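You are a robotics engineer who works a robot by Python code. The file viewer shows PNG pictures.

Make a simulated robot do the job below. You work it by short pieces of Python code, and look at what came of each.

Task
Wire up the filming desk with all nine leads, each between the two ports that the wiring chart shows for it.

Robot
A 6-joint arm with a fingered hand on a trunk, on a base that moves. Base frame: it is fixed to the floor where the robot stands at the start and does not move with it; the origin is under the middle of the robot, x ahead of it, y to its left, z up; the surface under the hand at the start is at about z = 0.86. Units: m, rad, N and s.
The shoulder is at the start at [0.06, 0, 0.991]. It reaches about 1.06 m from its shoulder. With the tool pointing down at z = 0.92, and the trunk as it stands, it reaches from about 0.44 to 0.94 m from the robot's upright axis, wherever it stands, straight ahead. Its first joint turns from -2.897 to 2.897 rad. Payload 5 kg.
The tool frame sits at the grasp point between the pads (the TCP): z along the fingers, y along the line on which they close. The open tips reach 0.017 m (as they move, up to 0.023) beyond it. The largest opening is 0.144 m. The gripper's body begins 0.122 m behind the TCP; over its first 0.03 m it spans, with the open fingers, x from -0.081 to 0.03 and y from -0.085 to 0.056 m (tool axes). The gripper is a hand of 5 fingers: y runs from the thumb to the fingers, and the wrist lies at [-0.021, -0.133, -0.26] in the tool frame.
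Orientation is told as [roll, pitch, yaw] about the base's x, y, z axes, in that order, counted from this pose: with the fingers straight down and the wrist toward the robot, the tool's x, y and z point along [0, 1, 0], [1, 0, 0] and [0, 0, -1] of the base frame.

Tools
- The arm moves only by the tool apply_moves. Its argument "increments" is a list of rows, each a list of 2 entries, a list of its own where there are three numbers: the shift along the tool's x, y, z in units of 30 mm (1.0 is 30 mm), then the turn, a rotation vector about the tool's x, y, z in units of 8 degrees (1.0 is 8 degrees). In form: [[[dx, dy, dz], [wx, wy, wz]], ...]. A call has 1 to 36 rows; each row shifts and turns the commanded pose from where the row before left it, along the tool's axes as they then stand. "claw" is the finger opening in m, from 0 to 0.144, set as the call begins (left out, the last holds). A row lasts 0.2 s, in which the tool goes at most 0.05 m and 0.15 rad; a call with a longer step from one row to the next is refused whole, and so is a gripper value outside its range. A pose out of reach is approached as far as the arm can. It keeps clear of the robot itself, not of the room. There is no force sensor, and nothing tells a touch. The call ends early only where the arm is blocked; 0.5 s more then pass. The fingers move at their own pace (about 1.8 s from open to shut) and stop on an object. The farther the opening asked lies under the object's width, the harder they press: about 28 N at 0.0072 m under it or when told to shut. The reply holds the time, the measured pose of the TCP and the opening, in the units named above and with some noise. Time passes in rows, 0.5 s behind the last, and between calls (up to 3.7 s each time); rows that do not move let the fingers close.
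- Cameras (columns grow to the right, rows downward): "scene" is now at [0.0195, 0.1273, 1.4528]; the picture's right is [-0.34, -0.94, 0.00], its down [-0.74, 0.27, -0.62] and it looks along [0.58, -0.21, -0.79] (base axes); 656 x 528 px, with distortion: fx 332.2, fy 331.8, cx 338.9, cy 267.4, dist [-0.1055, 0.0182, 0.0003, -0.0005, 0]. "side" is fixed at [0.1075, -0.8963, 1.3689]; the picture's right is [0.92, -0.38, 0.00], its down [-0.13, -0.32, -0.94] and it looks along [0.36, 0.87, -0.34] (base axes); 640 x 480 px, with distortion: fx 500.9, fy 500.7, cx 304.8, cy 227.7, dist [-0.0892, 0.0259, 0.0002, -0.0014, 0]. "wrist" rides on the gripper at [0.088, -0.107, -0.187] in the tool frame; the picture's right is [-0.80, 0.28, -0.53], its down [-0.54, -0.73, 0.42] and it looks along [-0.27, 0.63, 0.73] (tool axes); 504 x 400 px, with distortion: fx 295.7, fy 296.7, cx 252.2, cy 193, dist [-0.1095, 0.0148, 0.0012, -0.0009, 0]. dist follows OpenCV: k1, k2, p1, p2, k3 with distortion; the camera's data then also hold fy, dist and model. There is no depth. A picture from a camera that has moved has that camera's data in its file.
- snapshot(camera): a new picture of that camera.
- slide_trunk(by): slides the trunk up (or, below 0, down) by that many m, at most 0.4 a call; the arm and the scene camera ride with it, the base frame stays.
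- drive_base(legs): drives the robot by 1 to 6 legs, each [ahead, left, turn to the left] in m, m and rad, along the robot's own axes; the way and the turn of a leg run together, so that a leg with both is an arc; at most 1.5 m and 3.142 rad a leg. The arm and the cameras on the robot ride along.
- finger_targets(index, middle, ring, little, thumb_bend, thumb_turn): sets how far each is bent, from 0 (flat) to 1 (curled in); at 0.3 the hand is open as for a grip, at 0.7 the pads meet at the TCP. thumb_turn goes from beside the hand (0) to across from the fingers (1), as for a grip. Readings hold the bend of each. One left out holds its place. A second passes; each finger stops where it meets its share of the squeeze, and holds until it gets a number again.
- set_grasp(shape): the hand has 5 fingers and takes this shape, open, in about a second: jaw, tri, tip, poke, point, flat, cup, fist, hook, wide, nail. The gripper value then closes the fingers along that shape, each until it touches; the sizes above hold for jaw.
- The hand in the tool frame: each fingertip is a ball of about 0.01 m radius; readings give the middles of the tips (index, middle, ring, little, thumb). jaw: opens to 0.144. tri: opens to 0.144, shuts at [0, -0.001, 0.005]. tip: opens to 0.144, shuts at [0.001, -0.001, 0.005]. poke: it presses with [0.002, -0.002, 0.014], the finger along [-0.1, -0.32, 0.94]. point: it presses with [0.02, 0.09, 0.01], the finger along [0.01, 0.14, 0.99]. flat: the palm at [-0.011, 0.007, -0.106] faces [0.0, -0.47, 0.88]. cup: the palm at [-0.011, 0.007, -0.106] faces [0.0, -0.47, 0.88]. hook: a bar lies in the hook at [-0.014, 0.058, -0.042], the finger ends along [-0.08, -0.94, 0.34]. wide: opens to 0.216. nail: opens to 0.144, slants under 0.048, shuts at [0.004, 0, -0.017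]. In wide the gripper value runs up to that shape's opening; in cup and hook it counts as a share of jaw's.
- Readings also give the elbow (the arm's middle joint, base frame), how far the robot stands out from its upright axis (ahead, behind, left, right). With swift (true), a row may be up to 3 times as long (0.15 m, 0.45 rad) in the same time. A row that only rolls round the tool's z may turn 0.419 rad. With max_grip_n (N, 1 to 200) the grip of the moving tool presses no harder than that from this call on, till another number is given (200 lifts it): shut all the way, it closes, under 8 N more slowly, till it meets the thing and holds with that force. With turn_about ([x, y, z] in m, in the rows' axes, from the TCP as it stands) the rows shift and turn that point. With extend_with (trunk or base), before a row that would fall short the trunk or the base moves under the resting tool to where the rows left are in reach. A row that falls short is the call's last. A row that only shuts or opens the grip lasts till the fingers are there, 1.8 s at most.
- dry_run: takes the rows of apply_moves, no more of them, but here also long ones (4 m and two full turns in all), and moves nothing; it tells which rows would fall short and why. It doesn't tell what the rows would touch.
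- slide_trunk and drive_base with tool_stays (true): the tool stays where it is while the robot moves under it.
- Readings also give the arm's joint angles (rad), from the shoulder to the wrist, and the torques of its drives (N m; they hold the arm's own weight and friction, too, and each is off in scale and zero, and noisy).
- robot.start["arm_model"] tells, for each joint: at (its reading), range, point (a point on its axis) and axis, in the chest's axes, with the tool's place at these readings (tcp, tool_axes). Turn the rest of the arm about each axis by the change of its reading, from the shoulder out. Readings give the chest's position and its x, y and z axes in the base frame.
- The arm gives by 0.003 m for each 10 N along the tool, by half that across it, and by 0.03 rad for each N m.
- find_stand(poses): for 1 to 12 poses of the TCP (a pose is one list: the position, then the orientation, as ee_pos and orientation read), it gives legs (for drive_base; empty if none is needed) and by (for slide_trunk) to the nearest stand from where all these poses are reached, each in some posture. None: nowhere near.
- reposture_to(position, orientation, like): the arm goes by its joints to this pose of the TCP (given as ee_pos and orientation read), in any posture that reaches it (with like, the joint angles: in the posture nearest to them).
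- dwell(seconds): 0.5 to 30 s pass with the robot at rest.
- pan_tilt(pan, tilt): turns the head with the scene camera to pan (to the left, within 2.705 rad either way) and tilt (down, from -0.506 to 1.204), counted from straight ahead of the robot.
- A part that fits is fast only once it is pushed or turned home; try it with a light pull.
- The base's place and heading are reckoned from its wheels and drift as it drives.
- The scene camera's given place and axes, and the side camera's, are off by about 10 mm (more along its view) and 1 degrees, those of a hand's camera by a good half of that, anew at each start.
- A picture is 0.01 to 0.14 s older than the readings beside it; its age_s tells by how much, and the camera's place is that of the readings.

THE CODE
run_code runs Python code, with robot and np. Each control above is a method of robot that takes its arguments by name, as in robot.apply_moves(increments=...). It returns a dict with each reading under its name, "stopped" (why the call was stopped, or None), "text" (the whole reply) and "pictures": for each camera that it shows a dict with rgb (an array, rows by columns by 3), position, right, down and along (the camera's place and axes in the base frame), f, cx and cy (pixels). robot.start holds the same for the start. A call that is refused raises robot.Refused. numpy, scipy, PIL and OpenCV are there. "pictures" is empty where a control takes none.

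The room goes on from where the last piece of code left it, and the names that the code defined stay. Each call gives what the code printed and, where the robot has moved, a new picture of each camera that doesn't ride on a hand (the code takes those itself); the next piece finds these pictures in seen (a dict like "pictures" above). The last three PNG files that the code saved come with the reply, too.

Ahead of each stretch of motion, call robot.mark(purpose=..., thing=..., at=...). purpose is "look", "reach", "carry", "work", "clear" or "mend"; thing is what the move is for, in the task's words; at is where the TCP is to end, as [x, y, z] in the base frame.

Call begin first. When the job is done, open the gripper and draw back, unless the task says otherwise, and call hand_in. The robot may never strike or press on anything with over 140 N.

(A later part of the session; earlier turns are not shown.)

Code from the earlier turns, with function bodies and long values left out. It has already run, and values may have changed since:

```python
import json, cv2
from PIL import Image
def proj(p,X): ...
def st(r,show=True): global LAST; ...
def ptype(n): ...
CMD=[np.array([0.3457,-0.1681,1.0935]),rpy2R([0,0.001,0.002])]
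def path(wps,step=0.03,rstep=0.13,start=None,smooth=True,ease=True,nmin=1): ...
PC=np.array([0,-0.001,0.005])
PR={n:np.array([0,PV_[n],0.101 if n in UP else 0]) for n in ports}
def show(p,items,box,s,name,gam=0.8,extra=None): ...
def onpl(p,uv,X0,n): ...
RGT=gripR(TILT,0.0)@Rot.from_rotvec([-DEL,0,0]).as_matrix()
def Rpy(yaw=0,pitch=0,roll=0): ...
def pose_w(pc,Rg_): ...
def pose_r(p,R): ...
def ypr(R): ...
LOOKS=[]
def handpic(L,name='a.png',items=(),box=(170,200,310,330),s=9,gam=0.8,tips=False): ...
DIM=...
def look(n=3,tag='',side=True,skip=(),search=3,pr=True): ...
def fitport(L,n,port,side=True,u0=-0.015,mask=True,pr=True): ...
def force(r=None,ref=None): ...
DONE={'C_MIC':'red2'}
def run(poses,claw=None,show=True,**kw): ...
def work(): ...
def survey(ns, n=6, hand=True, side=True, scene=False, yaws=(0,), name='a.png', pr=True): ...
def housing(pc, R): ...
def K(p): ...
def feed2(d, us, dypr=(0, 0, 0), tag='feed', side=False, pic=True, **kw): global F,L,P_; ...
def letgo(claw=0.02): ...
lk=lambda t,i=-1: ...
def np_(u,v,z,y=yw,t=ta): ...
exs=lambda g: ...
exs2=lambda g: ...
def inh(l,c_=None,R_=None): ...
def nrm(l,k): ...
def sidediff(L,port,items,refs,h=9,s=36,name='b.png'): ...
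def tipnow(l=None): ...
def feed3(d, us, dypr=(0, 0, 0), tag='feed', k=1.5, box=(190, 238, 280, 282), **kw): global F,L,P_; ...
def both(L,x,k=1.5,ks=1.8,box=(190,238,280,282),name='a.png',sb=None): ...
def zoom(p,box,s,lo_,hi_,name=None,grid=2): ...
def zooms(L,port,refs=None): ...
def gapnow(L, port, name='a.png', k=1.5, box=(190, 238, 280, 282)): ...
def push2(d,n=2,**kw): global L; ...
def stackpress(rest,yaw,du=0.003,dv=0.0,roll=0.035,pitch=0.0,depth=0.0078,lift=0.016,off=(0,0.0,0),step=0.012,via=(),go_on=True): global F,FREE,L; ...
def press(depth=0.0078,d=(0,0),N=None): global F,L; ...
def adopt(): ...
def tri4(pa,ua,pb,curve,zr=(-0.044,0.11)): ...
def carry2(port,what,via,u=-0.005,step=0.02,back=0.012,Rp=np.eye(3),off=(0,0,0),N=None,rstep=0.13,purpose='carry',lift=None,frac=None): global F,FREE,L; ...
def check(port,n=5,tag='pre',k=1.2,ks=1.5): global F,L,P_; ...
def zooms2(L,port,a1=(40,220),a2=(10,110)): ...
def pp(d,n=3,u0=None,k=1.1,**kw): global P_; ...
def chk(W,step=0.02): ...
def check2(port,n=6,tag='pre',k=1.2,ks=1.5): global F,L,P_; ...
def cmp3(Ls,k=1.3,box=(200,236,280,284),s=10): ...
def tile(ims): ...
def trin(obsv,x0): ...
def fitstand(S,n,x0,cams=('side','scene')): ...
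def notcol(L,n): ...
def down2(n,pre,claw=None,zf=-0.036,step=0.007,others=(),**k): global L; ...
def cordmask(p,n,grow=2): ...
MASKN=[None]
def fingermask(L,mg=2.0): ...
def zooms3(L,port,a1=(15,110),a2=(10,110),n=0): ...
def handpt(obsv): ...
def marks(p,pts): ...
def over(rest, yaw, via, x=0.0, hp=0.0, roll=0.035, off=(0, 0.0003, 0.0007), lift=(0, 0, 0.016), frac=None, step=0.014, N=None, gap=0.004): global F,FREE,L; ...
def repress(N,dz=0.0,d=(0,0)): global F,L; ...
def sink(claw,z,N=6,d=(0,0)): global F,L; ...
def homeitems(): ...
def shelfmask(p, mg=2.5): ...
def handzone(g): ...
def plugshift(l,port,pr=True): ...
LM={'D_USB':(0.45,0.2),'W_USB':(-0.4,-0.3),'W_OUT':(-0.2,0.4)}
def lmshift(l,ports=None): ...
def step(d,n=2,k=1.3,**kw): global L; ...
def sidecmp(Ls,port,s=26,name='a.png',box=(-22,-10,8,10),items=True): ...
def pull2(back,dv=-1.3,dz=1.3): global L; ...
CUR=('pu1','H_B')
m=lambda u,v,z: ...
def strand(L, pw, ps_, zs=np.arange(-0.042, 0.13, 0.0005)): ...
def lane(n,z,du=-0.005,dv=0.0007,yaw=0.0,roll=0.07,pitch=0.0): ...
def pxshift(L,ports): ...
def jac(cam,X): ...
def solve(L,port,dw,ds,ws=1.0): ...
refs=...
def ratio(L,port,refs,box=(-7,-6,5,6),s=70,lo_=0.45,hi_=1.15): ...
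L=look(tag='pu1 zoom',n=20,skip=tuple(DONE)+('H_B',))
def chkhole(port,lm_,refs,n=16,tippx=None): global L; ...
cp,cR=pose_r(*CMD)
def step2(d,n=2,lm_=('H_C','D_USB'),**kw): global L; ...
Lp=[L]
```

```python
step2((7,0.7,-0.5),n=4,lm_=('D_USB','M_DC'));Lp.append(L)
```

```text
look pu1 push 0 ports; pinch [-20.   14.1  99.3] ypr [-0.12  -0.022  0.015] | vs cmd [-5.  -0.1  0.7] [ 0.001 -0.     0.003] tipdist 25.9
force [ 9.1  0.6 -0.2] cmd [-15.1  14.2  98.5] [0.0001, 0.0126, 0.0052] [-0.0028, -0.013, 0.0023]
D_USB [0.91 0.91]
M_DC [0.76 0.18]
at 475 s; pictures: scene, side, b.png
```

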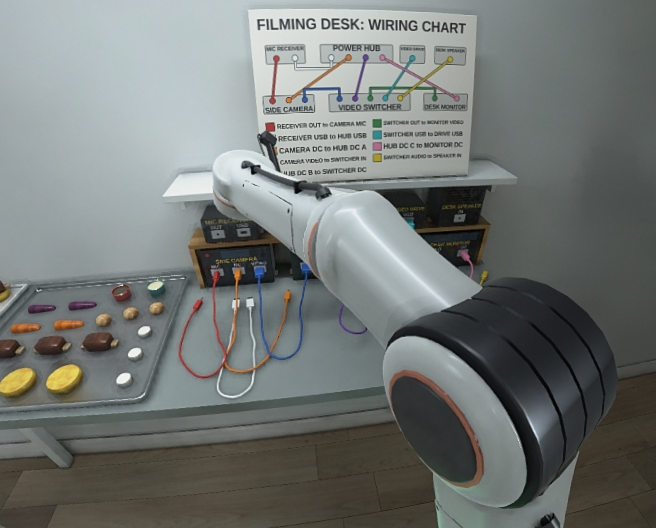

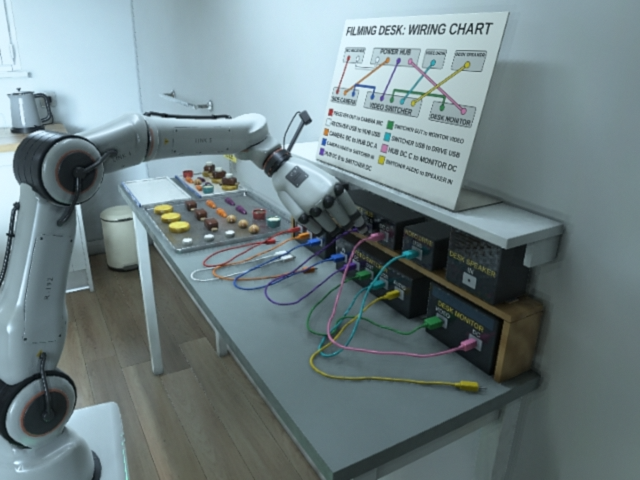

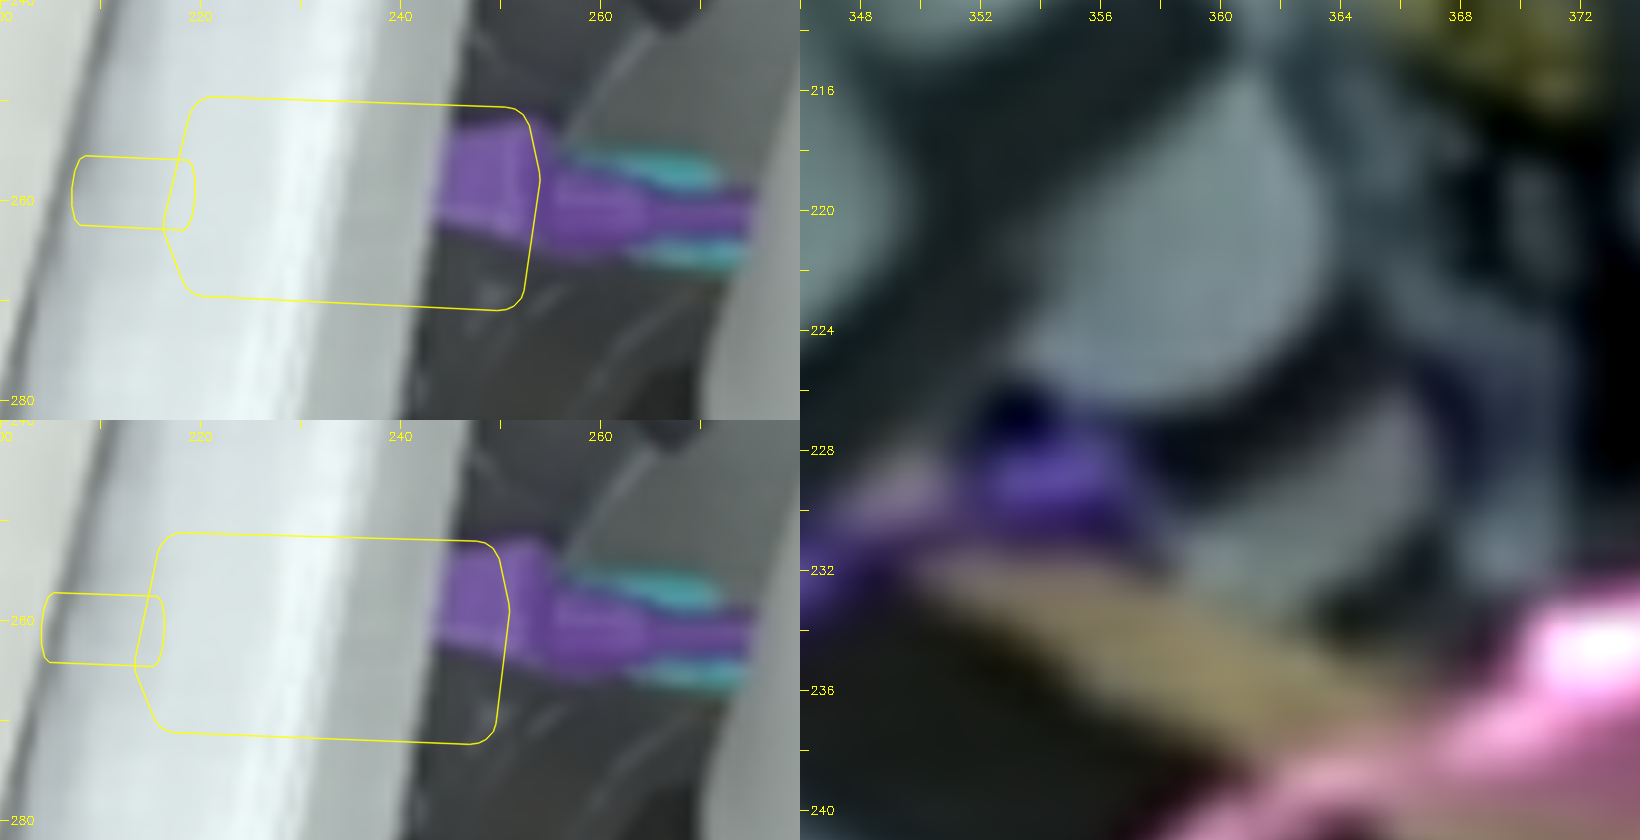

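```python
step2((4.5,0.4,-0.6),n=3,lm_=('M_DC',));Lp.append(L);print(housing(*pose_r(*CMD)))
```

```text
look pu1 push 0 ports; pinch [-17.2  14.5  99.7] ypr [-0.122 -0.02   0.018] | vs cmd [-6.6 -0.1  1.8] [-0.001  0.002  0.006] tipdist 25.9
force [17.1 -0.1 -1.4] cmd [-10.6  14.6  97.9] [0.0001, 0.0126, 0.0052] [-0.0028, -0.013, 0.0023]
M_DC [0.13 0.38]
79.6
at 476 s; pictures: scene, side, b.png
```

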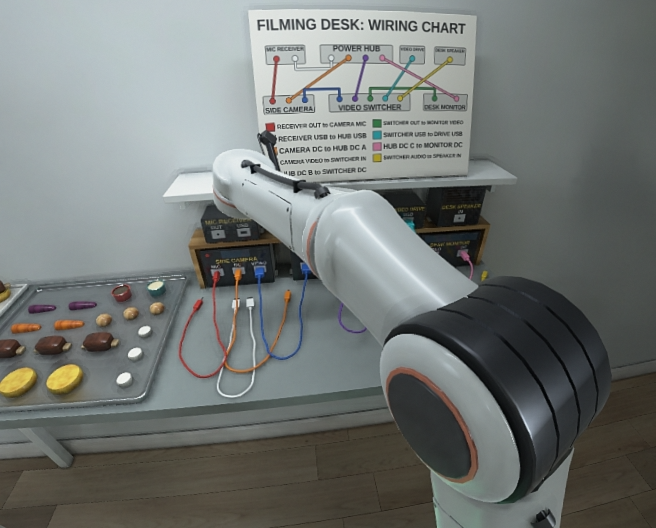

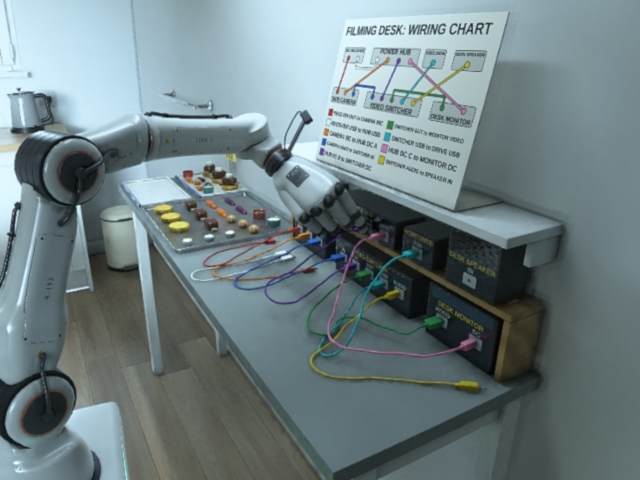

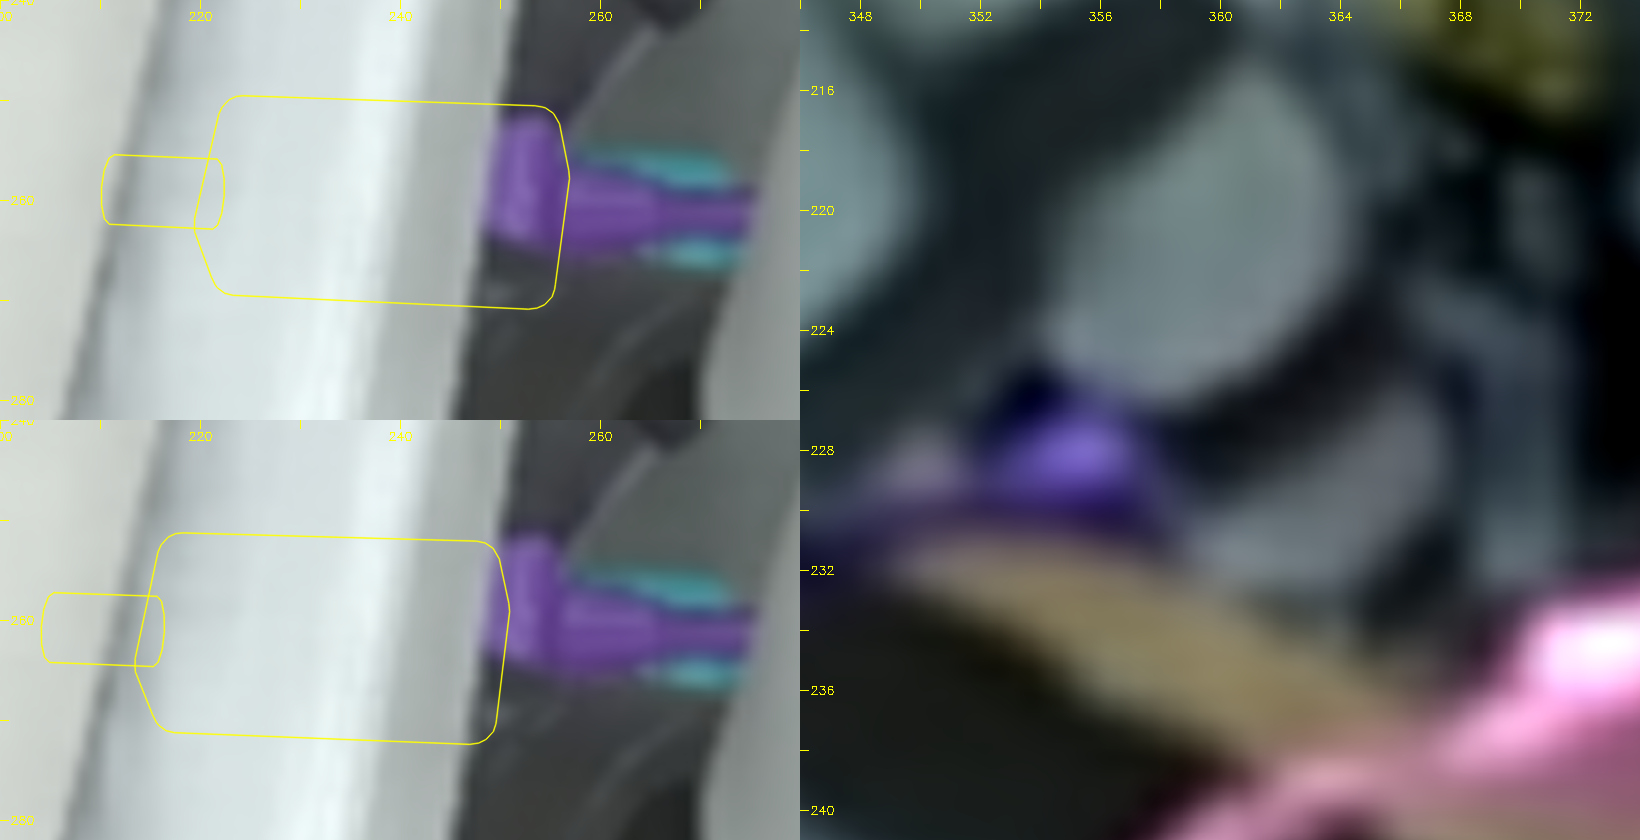

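```python
pull2(11.5,dv=-1.3,dz=1.6);Lp.append(L)
sh=np.mean(pxshift(L,('D_USB','M_DC')),0);x=(PR['H_B']-[DIM['dc'][0]/2+0.0002,0,0],np.eye(3),'dc')
p=nrm(L,1.3);p['cx']+=sh[0];p['cy']+=sh[1];show(p,[x],(200,240,280,282),12,'b.png',0.8)
sidecmp(Lp[-3:],'H_B')
```

```text
look pu1 pull 0 ports; pinch [-20.   13.3  98.5] ypr [-0.112 -0.025  0.014] | vs cmd [ 2.1 -0.  -1. ] [ 0.009 -0.003  0.001] tipdist 26.7
force [-5.3 -2.4 -0.2] cmd [-22.1  13.3  99.5] [0.0023, 0.0114, 0.0048] [-0.0002, -0.0151, 0.0026]
D_USB [-0.01  1.06]
M_DC [-0.33  0.29]
at 477 s; pictures: scene, side, b.png, a.png
```

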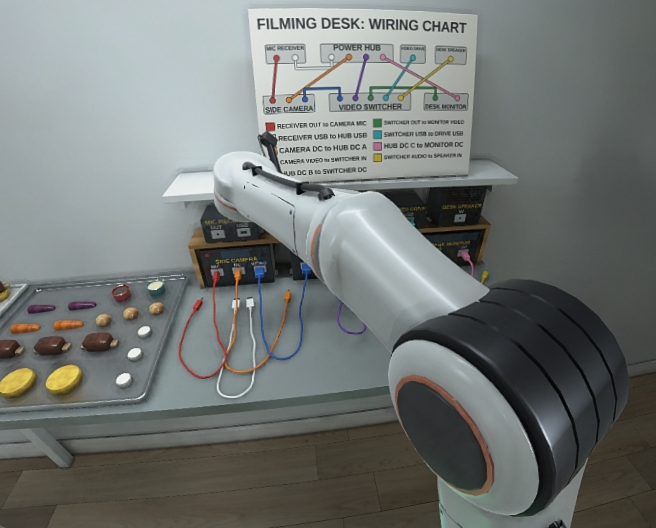

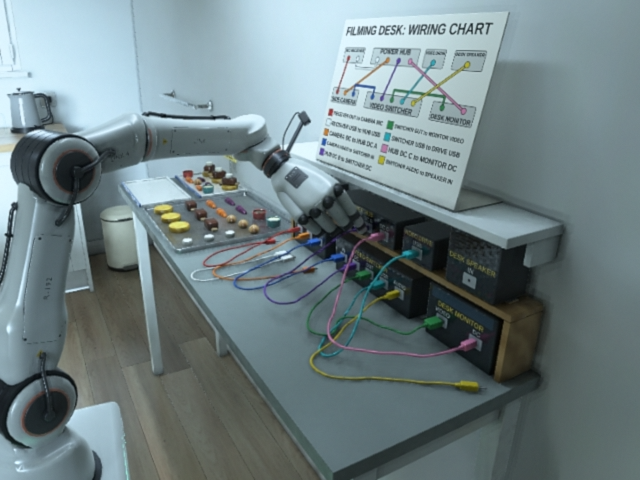

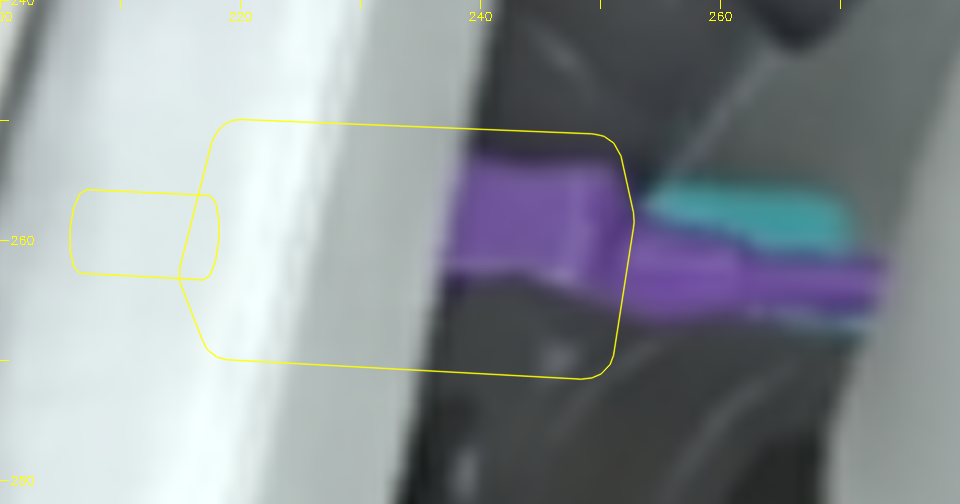

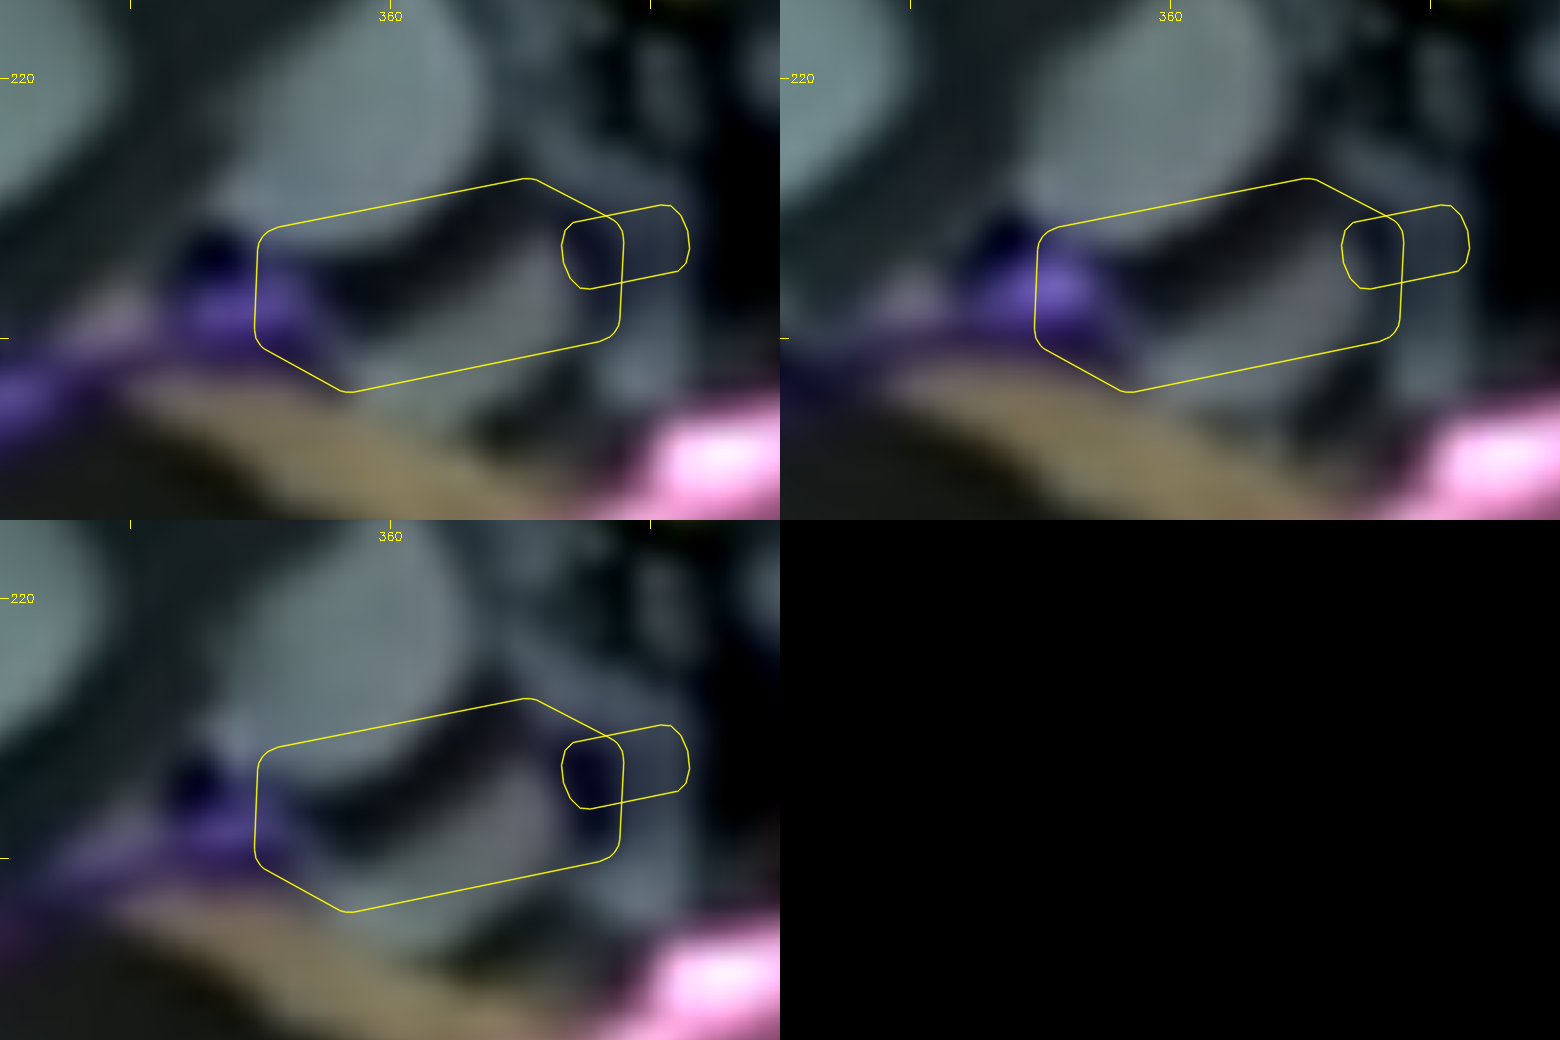

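```python
cp,cR=letgo(0.021)
R1=Rpy(-0.05,-0.01,0.03)
robot.mark(purpose='mend',thing='purple plug in switcher DC (drawn out 1.5 mm earlier): reach to press it home again',at=pose_w(m(-20,50,0),R1)[0].tolist())
W=[(cp+[-0.010,0,0.013],cR),(cp+[-0.024,0.004,0.021],cR),(m(-58,50,120),R1),(m(-64,82,100),R1),(m(-60,86,70),R1)];print(chk(W))
ps=path([pose_w(*w) for w in W],step=0.018);run(ps,show=False);FREE=LAST
L=look(tag='after H_B',n=8,skip=tuple(DONE))
for p in('H_B','H_C','W_DC','W_IN','W_OUT'):
    MASKN[0]=DONE[p]
    try: fitport(L,DONE[p],p,u0=-0.014,side=False,mask=False)
    except Exception as ex: print(p,ex)
MASKN[0]=None
items=[(PR[p]-[DIM[ptype(n)][0]/2+0.0002,0,0],np.eye(3),ptype(n)) for p,n in DONE.items() if p in('H_C','H_B','D_USB','W_OUT','W_USB','W_AUD','W_DC','W_IN')]
show(nrm(L,1.2),items,(130,90,310,330),6,'a.png',0.8)
b=proj(L['side'],np.array([-0.05,0.03,0.03]))[0]
zoom(L['side'],(b[0]-120,b[1]-90,b[0]+60,b[1]+70),8,0,220,'b.png',grid=20)
```

```text
(9, np.float64(88.0))
look after H_B 3 ports; pinch [-60.5  85.6  69.4] ypr [-0.046 -0.014  0.028] | vs cmd [-0.5 -0.4 -0.6] [ 0.004 -0.004 -0.002] tipdist 41.2
in port H_B gap mm -0.06 ypr [-0.004 -0.036 -0.1  ] off [ 0.1 -0. ] cost 28.4
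in port H_C gap mm 0.8 ypr [-0.018 -0.043 -0.07 ] off [ 0.1 -0.1] cost 14.9
in port W_DC gap mm 2.04 ypr [-0.004 -0.002 -0.151] off [ 0. -0.] cost 18.3
in port W_IN gap mm 0.17 ypr [-0.033 -0.024 -0.042] off [ 0.5 -0.4] cost 63.4
in port W_OUT gap mm 0.57 ypr [ 0.009 -0.034  0.026] off [-0. -0.] cost 22.9
at 480 s; pictures: scene, side, a.png, b.png
```

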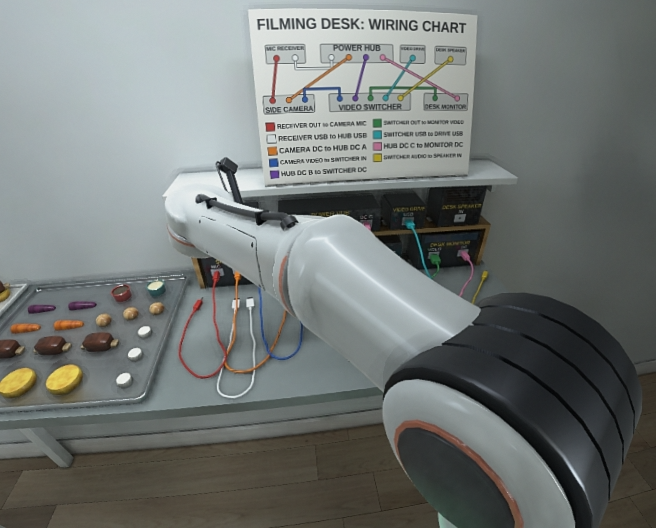

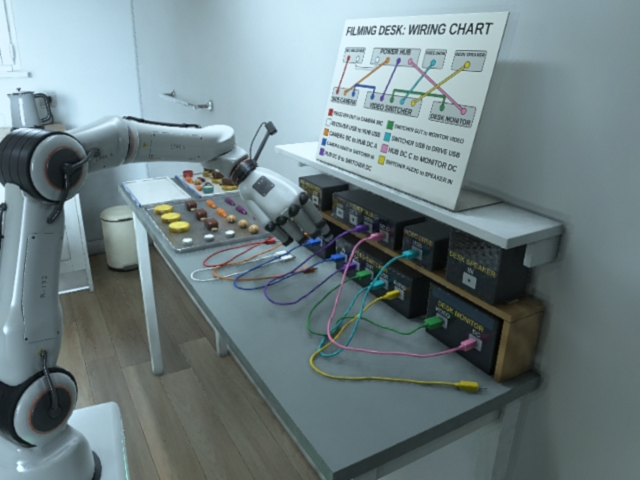

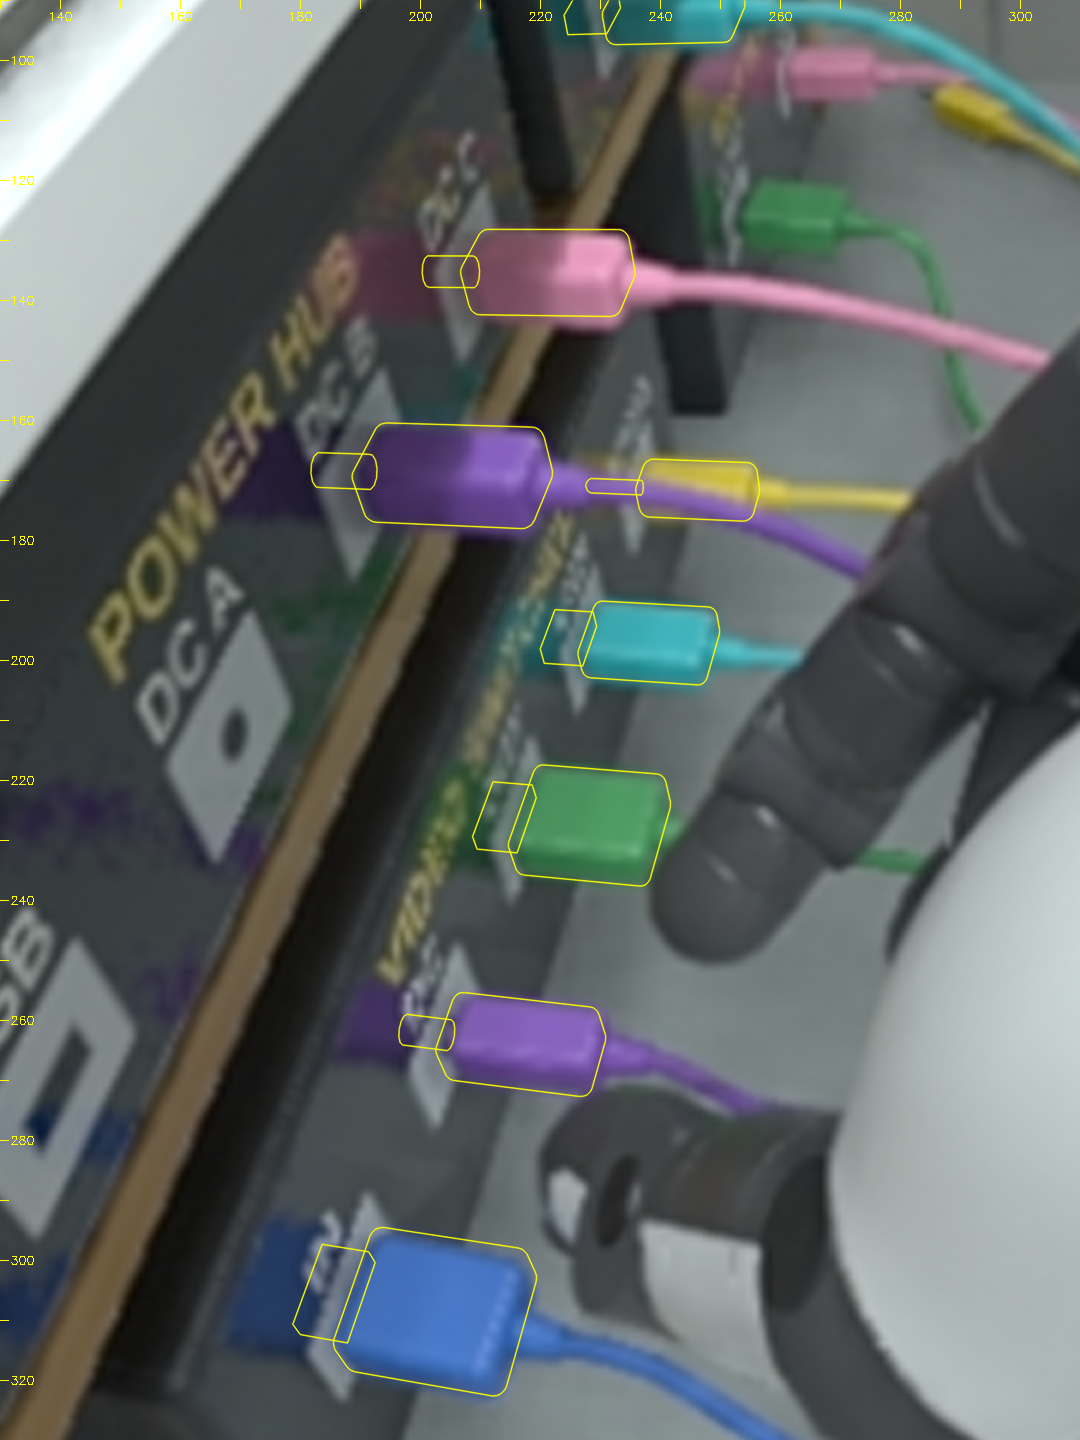

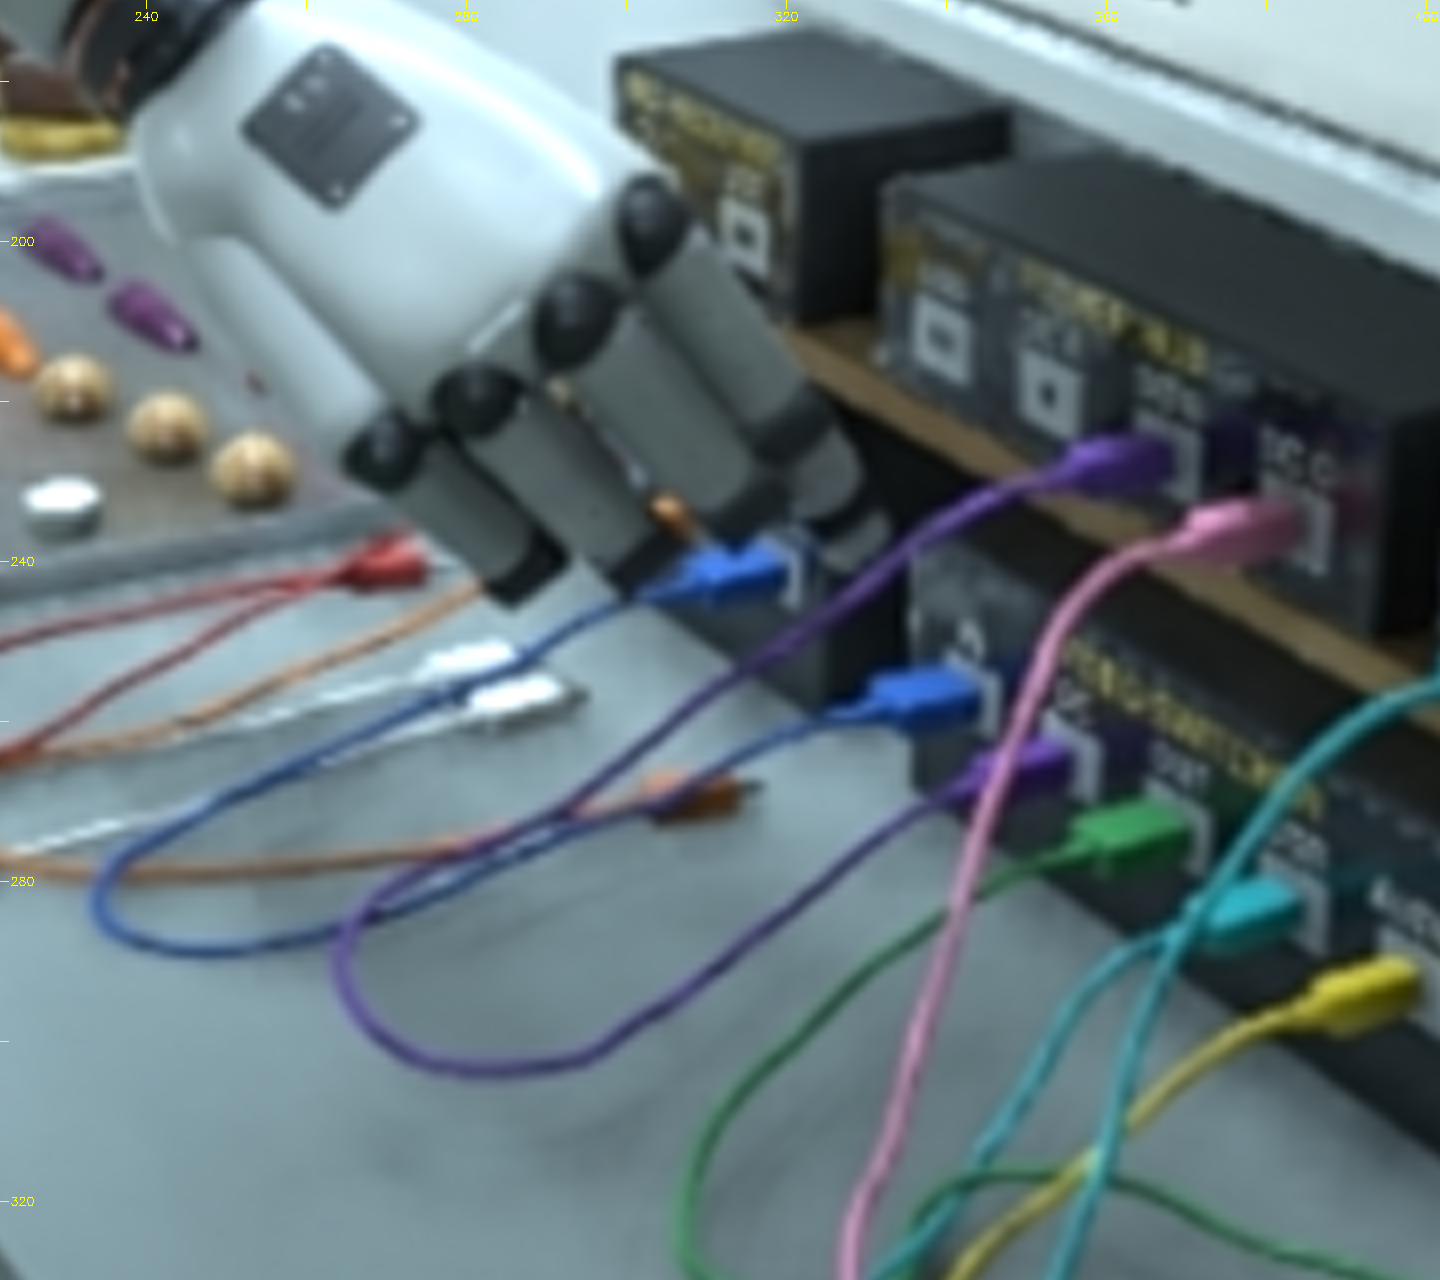

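```python
pl=[(354,230),(345,233),(336,238),(328,244),(320,250),(310,258),(300,266),(290,273),(280,277),(272,281),(266,286),(264,292),(267,298),(274,303),(284,304),(296,301),(310,292),(324,280),(338,270)]
strand(L,[(230,171.5),(245,173.5),(260,178.5),(273,185)],pl[:9])
S=survey((),scene=True)
b=proj(S['scene'],np.array([-0.1,0.03,0.0]))[0];print(b)
# hand knuckles in the side picture of two looks
for l in (L,LOOKS[-12],): print(l['tag'],l['pc'],ypr(l['R']))
Image.fromarray(np.clip(cv2.resize(L['cam']['rgb'],None,fx=3,fy=3,interpolation=cv2.INTER_CUBIC),0,255).astype(np.uint8)).save('a.png')
```

```text
(230, 171.5) [-37.  13. 100.] 0.1
(245, 173.5) [-51.  14.  98.] 0.2
(260, 178.5) [-64.  14.  94.] 0.0
(273, 185) [-76.  17.  89.] 0.2
[340.9917 288.1251]
after H_B [-0.0605  0.0856  0.0694] [-0.0462 -0.0141  0.0285]
pu1 zoom [-0.0315  0.0155  0.0982] [-0.1182 -0.025   0.0148]
at 480 s; pictures: a.png
```

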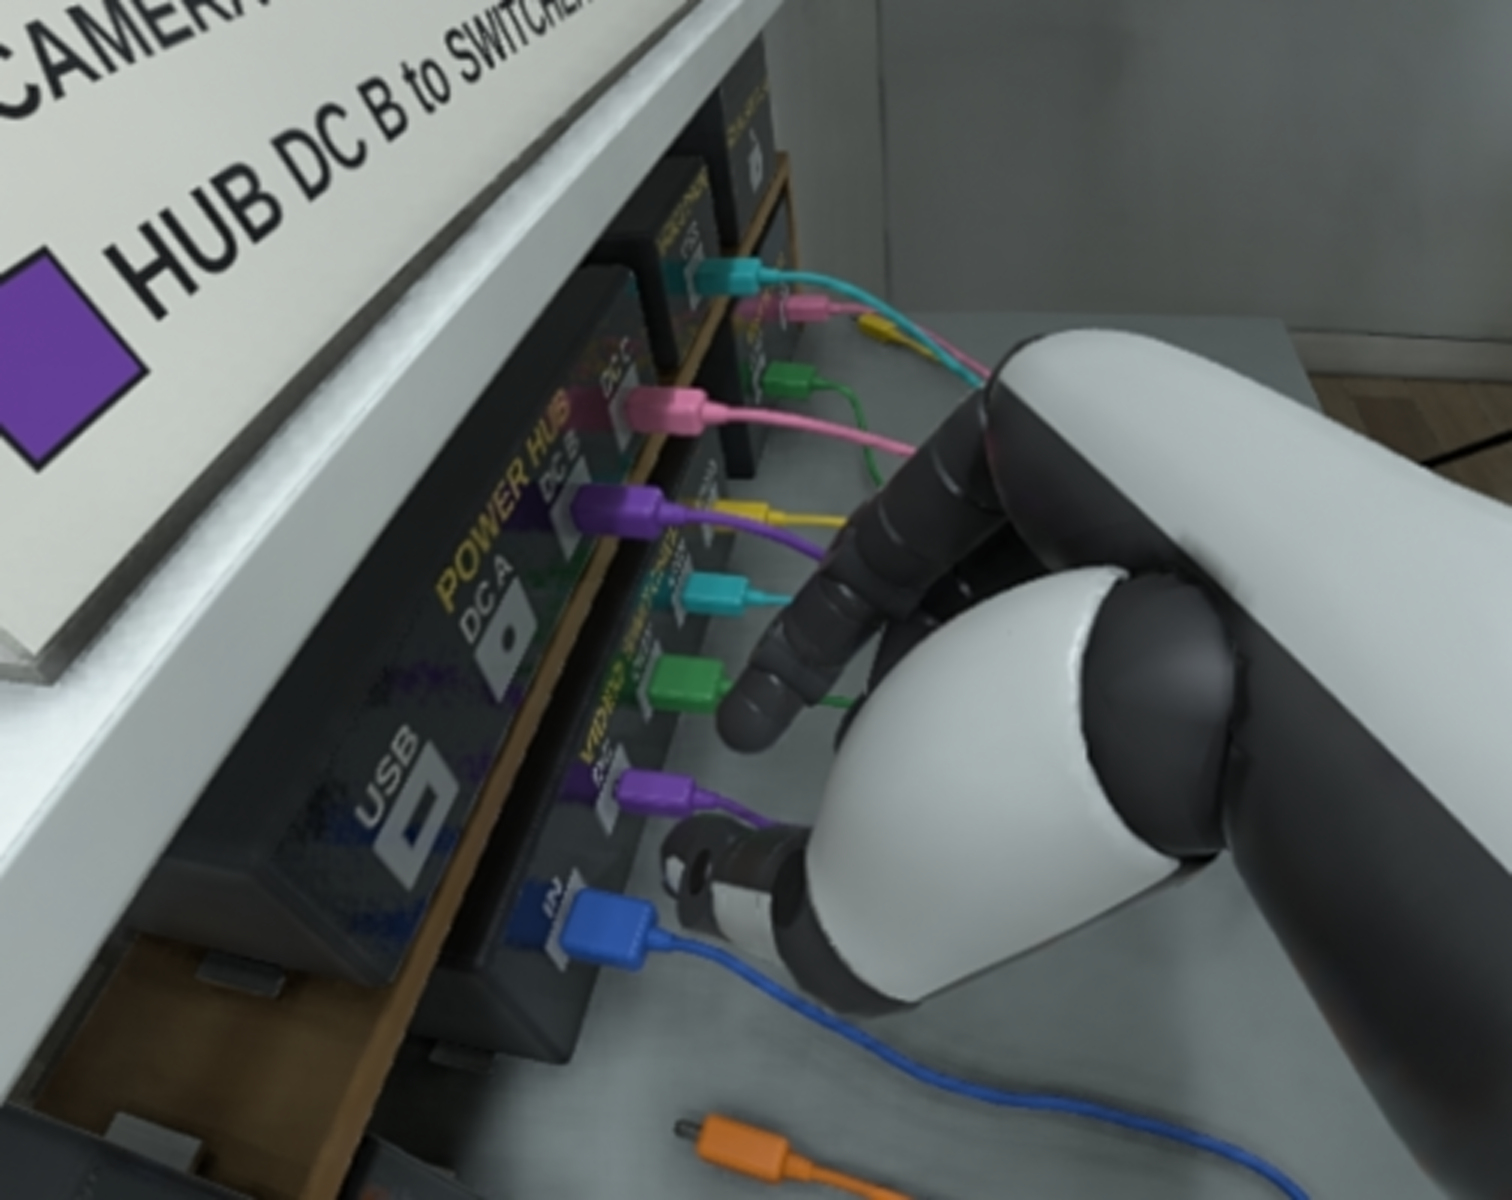

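```python
from scipy.optimize import least_squares
l0=[l for l in LOOKS if l['tag']=='survey' and abs(l['pc'][1]-0.0355)<0.002 and l['pc'][2]<-0.03][-1]
l1=[l for l in LOOKS if l['tag']=='pu1 dragged'][0];l2=[l for l in LOOKS if l['tag']=='pu1 up'][-1];l3=L
kn={'index':[(309,252),(295,252),(296.5,231),(303,198)],'middle':[(298,263),(285,264),(286,244.5),(293.5,210)],'ring':[(285,270.5),(273,273.5),(273.5,253.5),(281.5,220)],'little':[(275.5,274),(261,279),(262,259.5),(270,227)]}
KN={}
for k,pxs in kn.items():
    r=least_squares(lambda x:np.concatenate([proj(l['side'],l['pc']+l['R']@x/1000)[0]-np.array(q) for l,q in zip((l0,l1,l2,l3),pxs)]),np.array([-60,0,80.]));KN[k]=r.x;print(k,r.x.round(0),np.abs(r.fun).max().round(1),'wrist px',proj(L['cam'],L['pc']+L['R']@r.x/1000)[0].round(0))
print(RGT.round(3),PC)
for q in pl[3:12]:
    print(q,[(onpl(L['side'],q,np.array([0,v,0]),np.array([0,1.,0]))*1000).round(0).tolist() for v in(0.015,0.04,0.065)])
```

```text
index [-67. -33. 104.] 0.5 wrist px [347. 128.]
middle [-89. -37.  83.] 0.4 wrist px [380. 158.]
ring [-115.  -36.   67.] 0.3 wrist px [417. 181.]
little [-133.  -19.   49.] 0.4 wrist px [442. 222.]
[[ 0.755 -0.051  0.654]
 [ 0.    -0.997 -0.078]
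 [ 0.656  0.059 -0.752]] [ 0.    -0.001  0.005]
(328, 244) [[-94.0, 15.0, 80.0], [-79.0, 40.0, 68.0], [-63.0, 65.0, 56.0]]
(320, 250) [[-113.0, 15.0, 71.0], [-98.0, 40.0, 58.0], [-83.0, 65.0, 46.0]]
(310, 258) [[-135.0, 15.0, 58.0], [-121.0, 40.0, 45.0], [-107.0, 65.0, 33.0]]
(300, 266) [[-158.0, 15.0, 46.0], [-144.0, 40.0, 33.0], [-131.0, 65.0, 19.0]]
(290, 273) [[-180.0, 15.0, 36.0], [-167.0, 40.0, 22.0], [-155.0, 65.0, 9.0]]
(280, 277) [[-202.0, 15.0, 32.0], [-190.0, 40.0, 18.0], [-178.0, 65.0, 5.0]]
(272, 281) [[-219.0, 15.0, 27.0], [-208.0, 40.0, 14.0], [-196.0, 65.0, -0.0]]
(266, 286) [[-232.0, 15.0, 20.0], [-221.0, 40.0, 6.0], [-210.0, 65.0, -8.0]]
(264, 292) [[-237.0, 15.0, 8.0], [-226.0, 40.0, -6.0], [-215.0, 65.0, -21.0]]
at 480 s; pictures: none, as the robot has not moved
```

```python
for y,p in[(-0.1,-0.03),(-0.15,-0.08),(-0.17,-0.1),(-0.2,-0.1),(-0.2,-0.14)]:
    R_=Rpy(y,p,0.03);print(y,p,[housing(m(u,50,z),R_) for u,z in[(-20,0),(-10,0),(-20,20),(-40,25)]],[(m(-19,50,0)*1000+R_@k).round(0).tolist() for k in KN.values()])
```

```text
-0.1 -0.03 [np.float64(23.8), np.float64(13.8), np.float64(25.4), np.float64(46.0)] [[-92.0, 21.0, 101.0], [-114.0, 20.0, 79.0], [-139.0, 24.0, 62.0], [-155.0, 43.0, 45.0]]
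-0.15 -0.08 [np.float64(27.4), np.float64(17.4), np.float64(28.0), np.float64(48.6)] [[-98.0, 25.0, 98.0], [-119.0, 26.0, 74.0], [-144.0, 30.0, 56.0], [-157.0, 50.0, 38.0]]
-0.17 -0.1 [np.float64(28.7), np.float64(18.7), np.float64(29.1), np.float64(49.6)] [[-101.0, 27.0, 96.0], [-121.0, 28.0, 72.0], [-145.0, 33.0, 54.0], [-158.0, 53.0, 35.0]]
-0.2 -0.1 [np.float64(24.8), np.float64(14.8), np.float64(25.1), np.float64(45.7)] [[-101.0, 30.0, 96.0], [-122.0, 31.0, 72.0], [-145.0, 37.0, 54.0], [-158.0, 57.0, 35.0]]
-0.2 -0.14 [np.float64(32.5), np.float64(22.6), np.float64(32.5), np.float64(52.8)] [[-105.0, 30.0, 93.0], [-125.0, 32.0, 68.0], [-148.0, 37.0, 49.0], [-159.0, 57.0, 30.0]]
at 480 s; pictures: none, as the robot has not moved
```

```python
CUR=('pu2','W_DC');DONE.pop('W_DC');R1=Rpy(-0.16,-0.08,0.01)
W=[(m(-50,84,42),Rpy(-0.11,-0.05,0.02)),(m(-32,66,24),R1),(m(-21,51,17),R1)];print(chk(W))
ps=path([pose_w(*w) for w in W],step=0.012);run(ps,claw=0.021,show=False);FREE=LAST
L=look(tag='over W_DC',n=5,skip=tuple(DONE)+('W_DC',));print(force(),(L['tips']*1000).round(1).tolist())
P_=fitport(L,'pu2','W_DC',u0=-0.015,side=False)
handpic(L,'a.png',items=[(P_['c'],P_['R'],'dc')],box=(150,190,310,350),s=6,gam=0.7,tips=True)
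b=proj(L['side'],np.array([-0.05,0.03,0.03]))[0]
zoom(L['side'],(b[0]-120,b[1]-90,b[0]+60,b[1]+70),8,0,220,'b.png',grid=20)
```

```text
(5, np.float64(26.3))
look over W_DC 1 ports; pinch [-20.3  51.3  17.7] ypr [-0.153 -0.078  0.013] | vs cmd [0.7 0.3 0.7] [0.007 0.002 0.003] tipdist 41.2
[0. 0. 0.] [[-24.1, 30.2, 18.4], [-17.5, 70.8, 17.6]]
in port W_DC gap mm 1.71 ypr [-0.003 -0.012  0.255] off [-0.  0.] cost 13.0
at 483 s; pictures: scene, side, a.png, b.png
```

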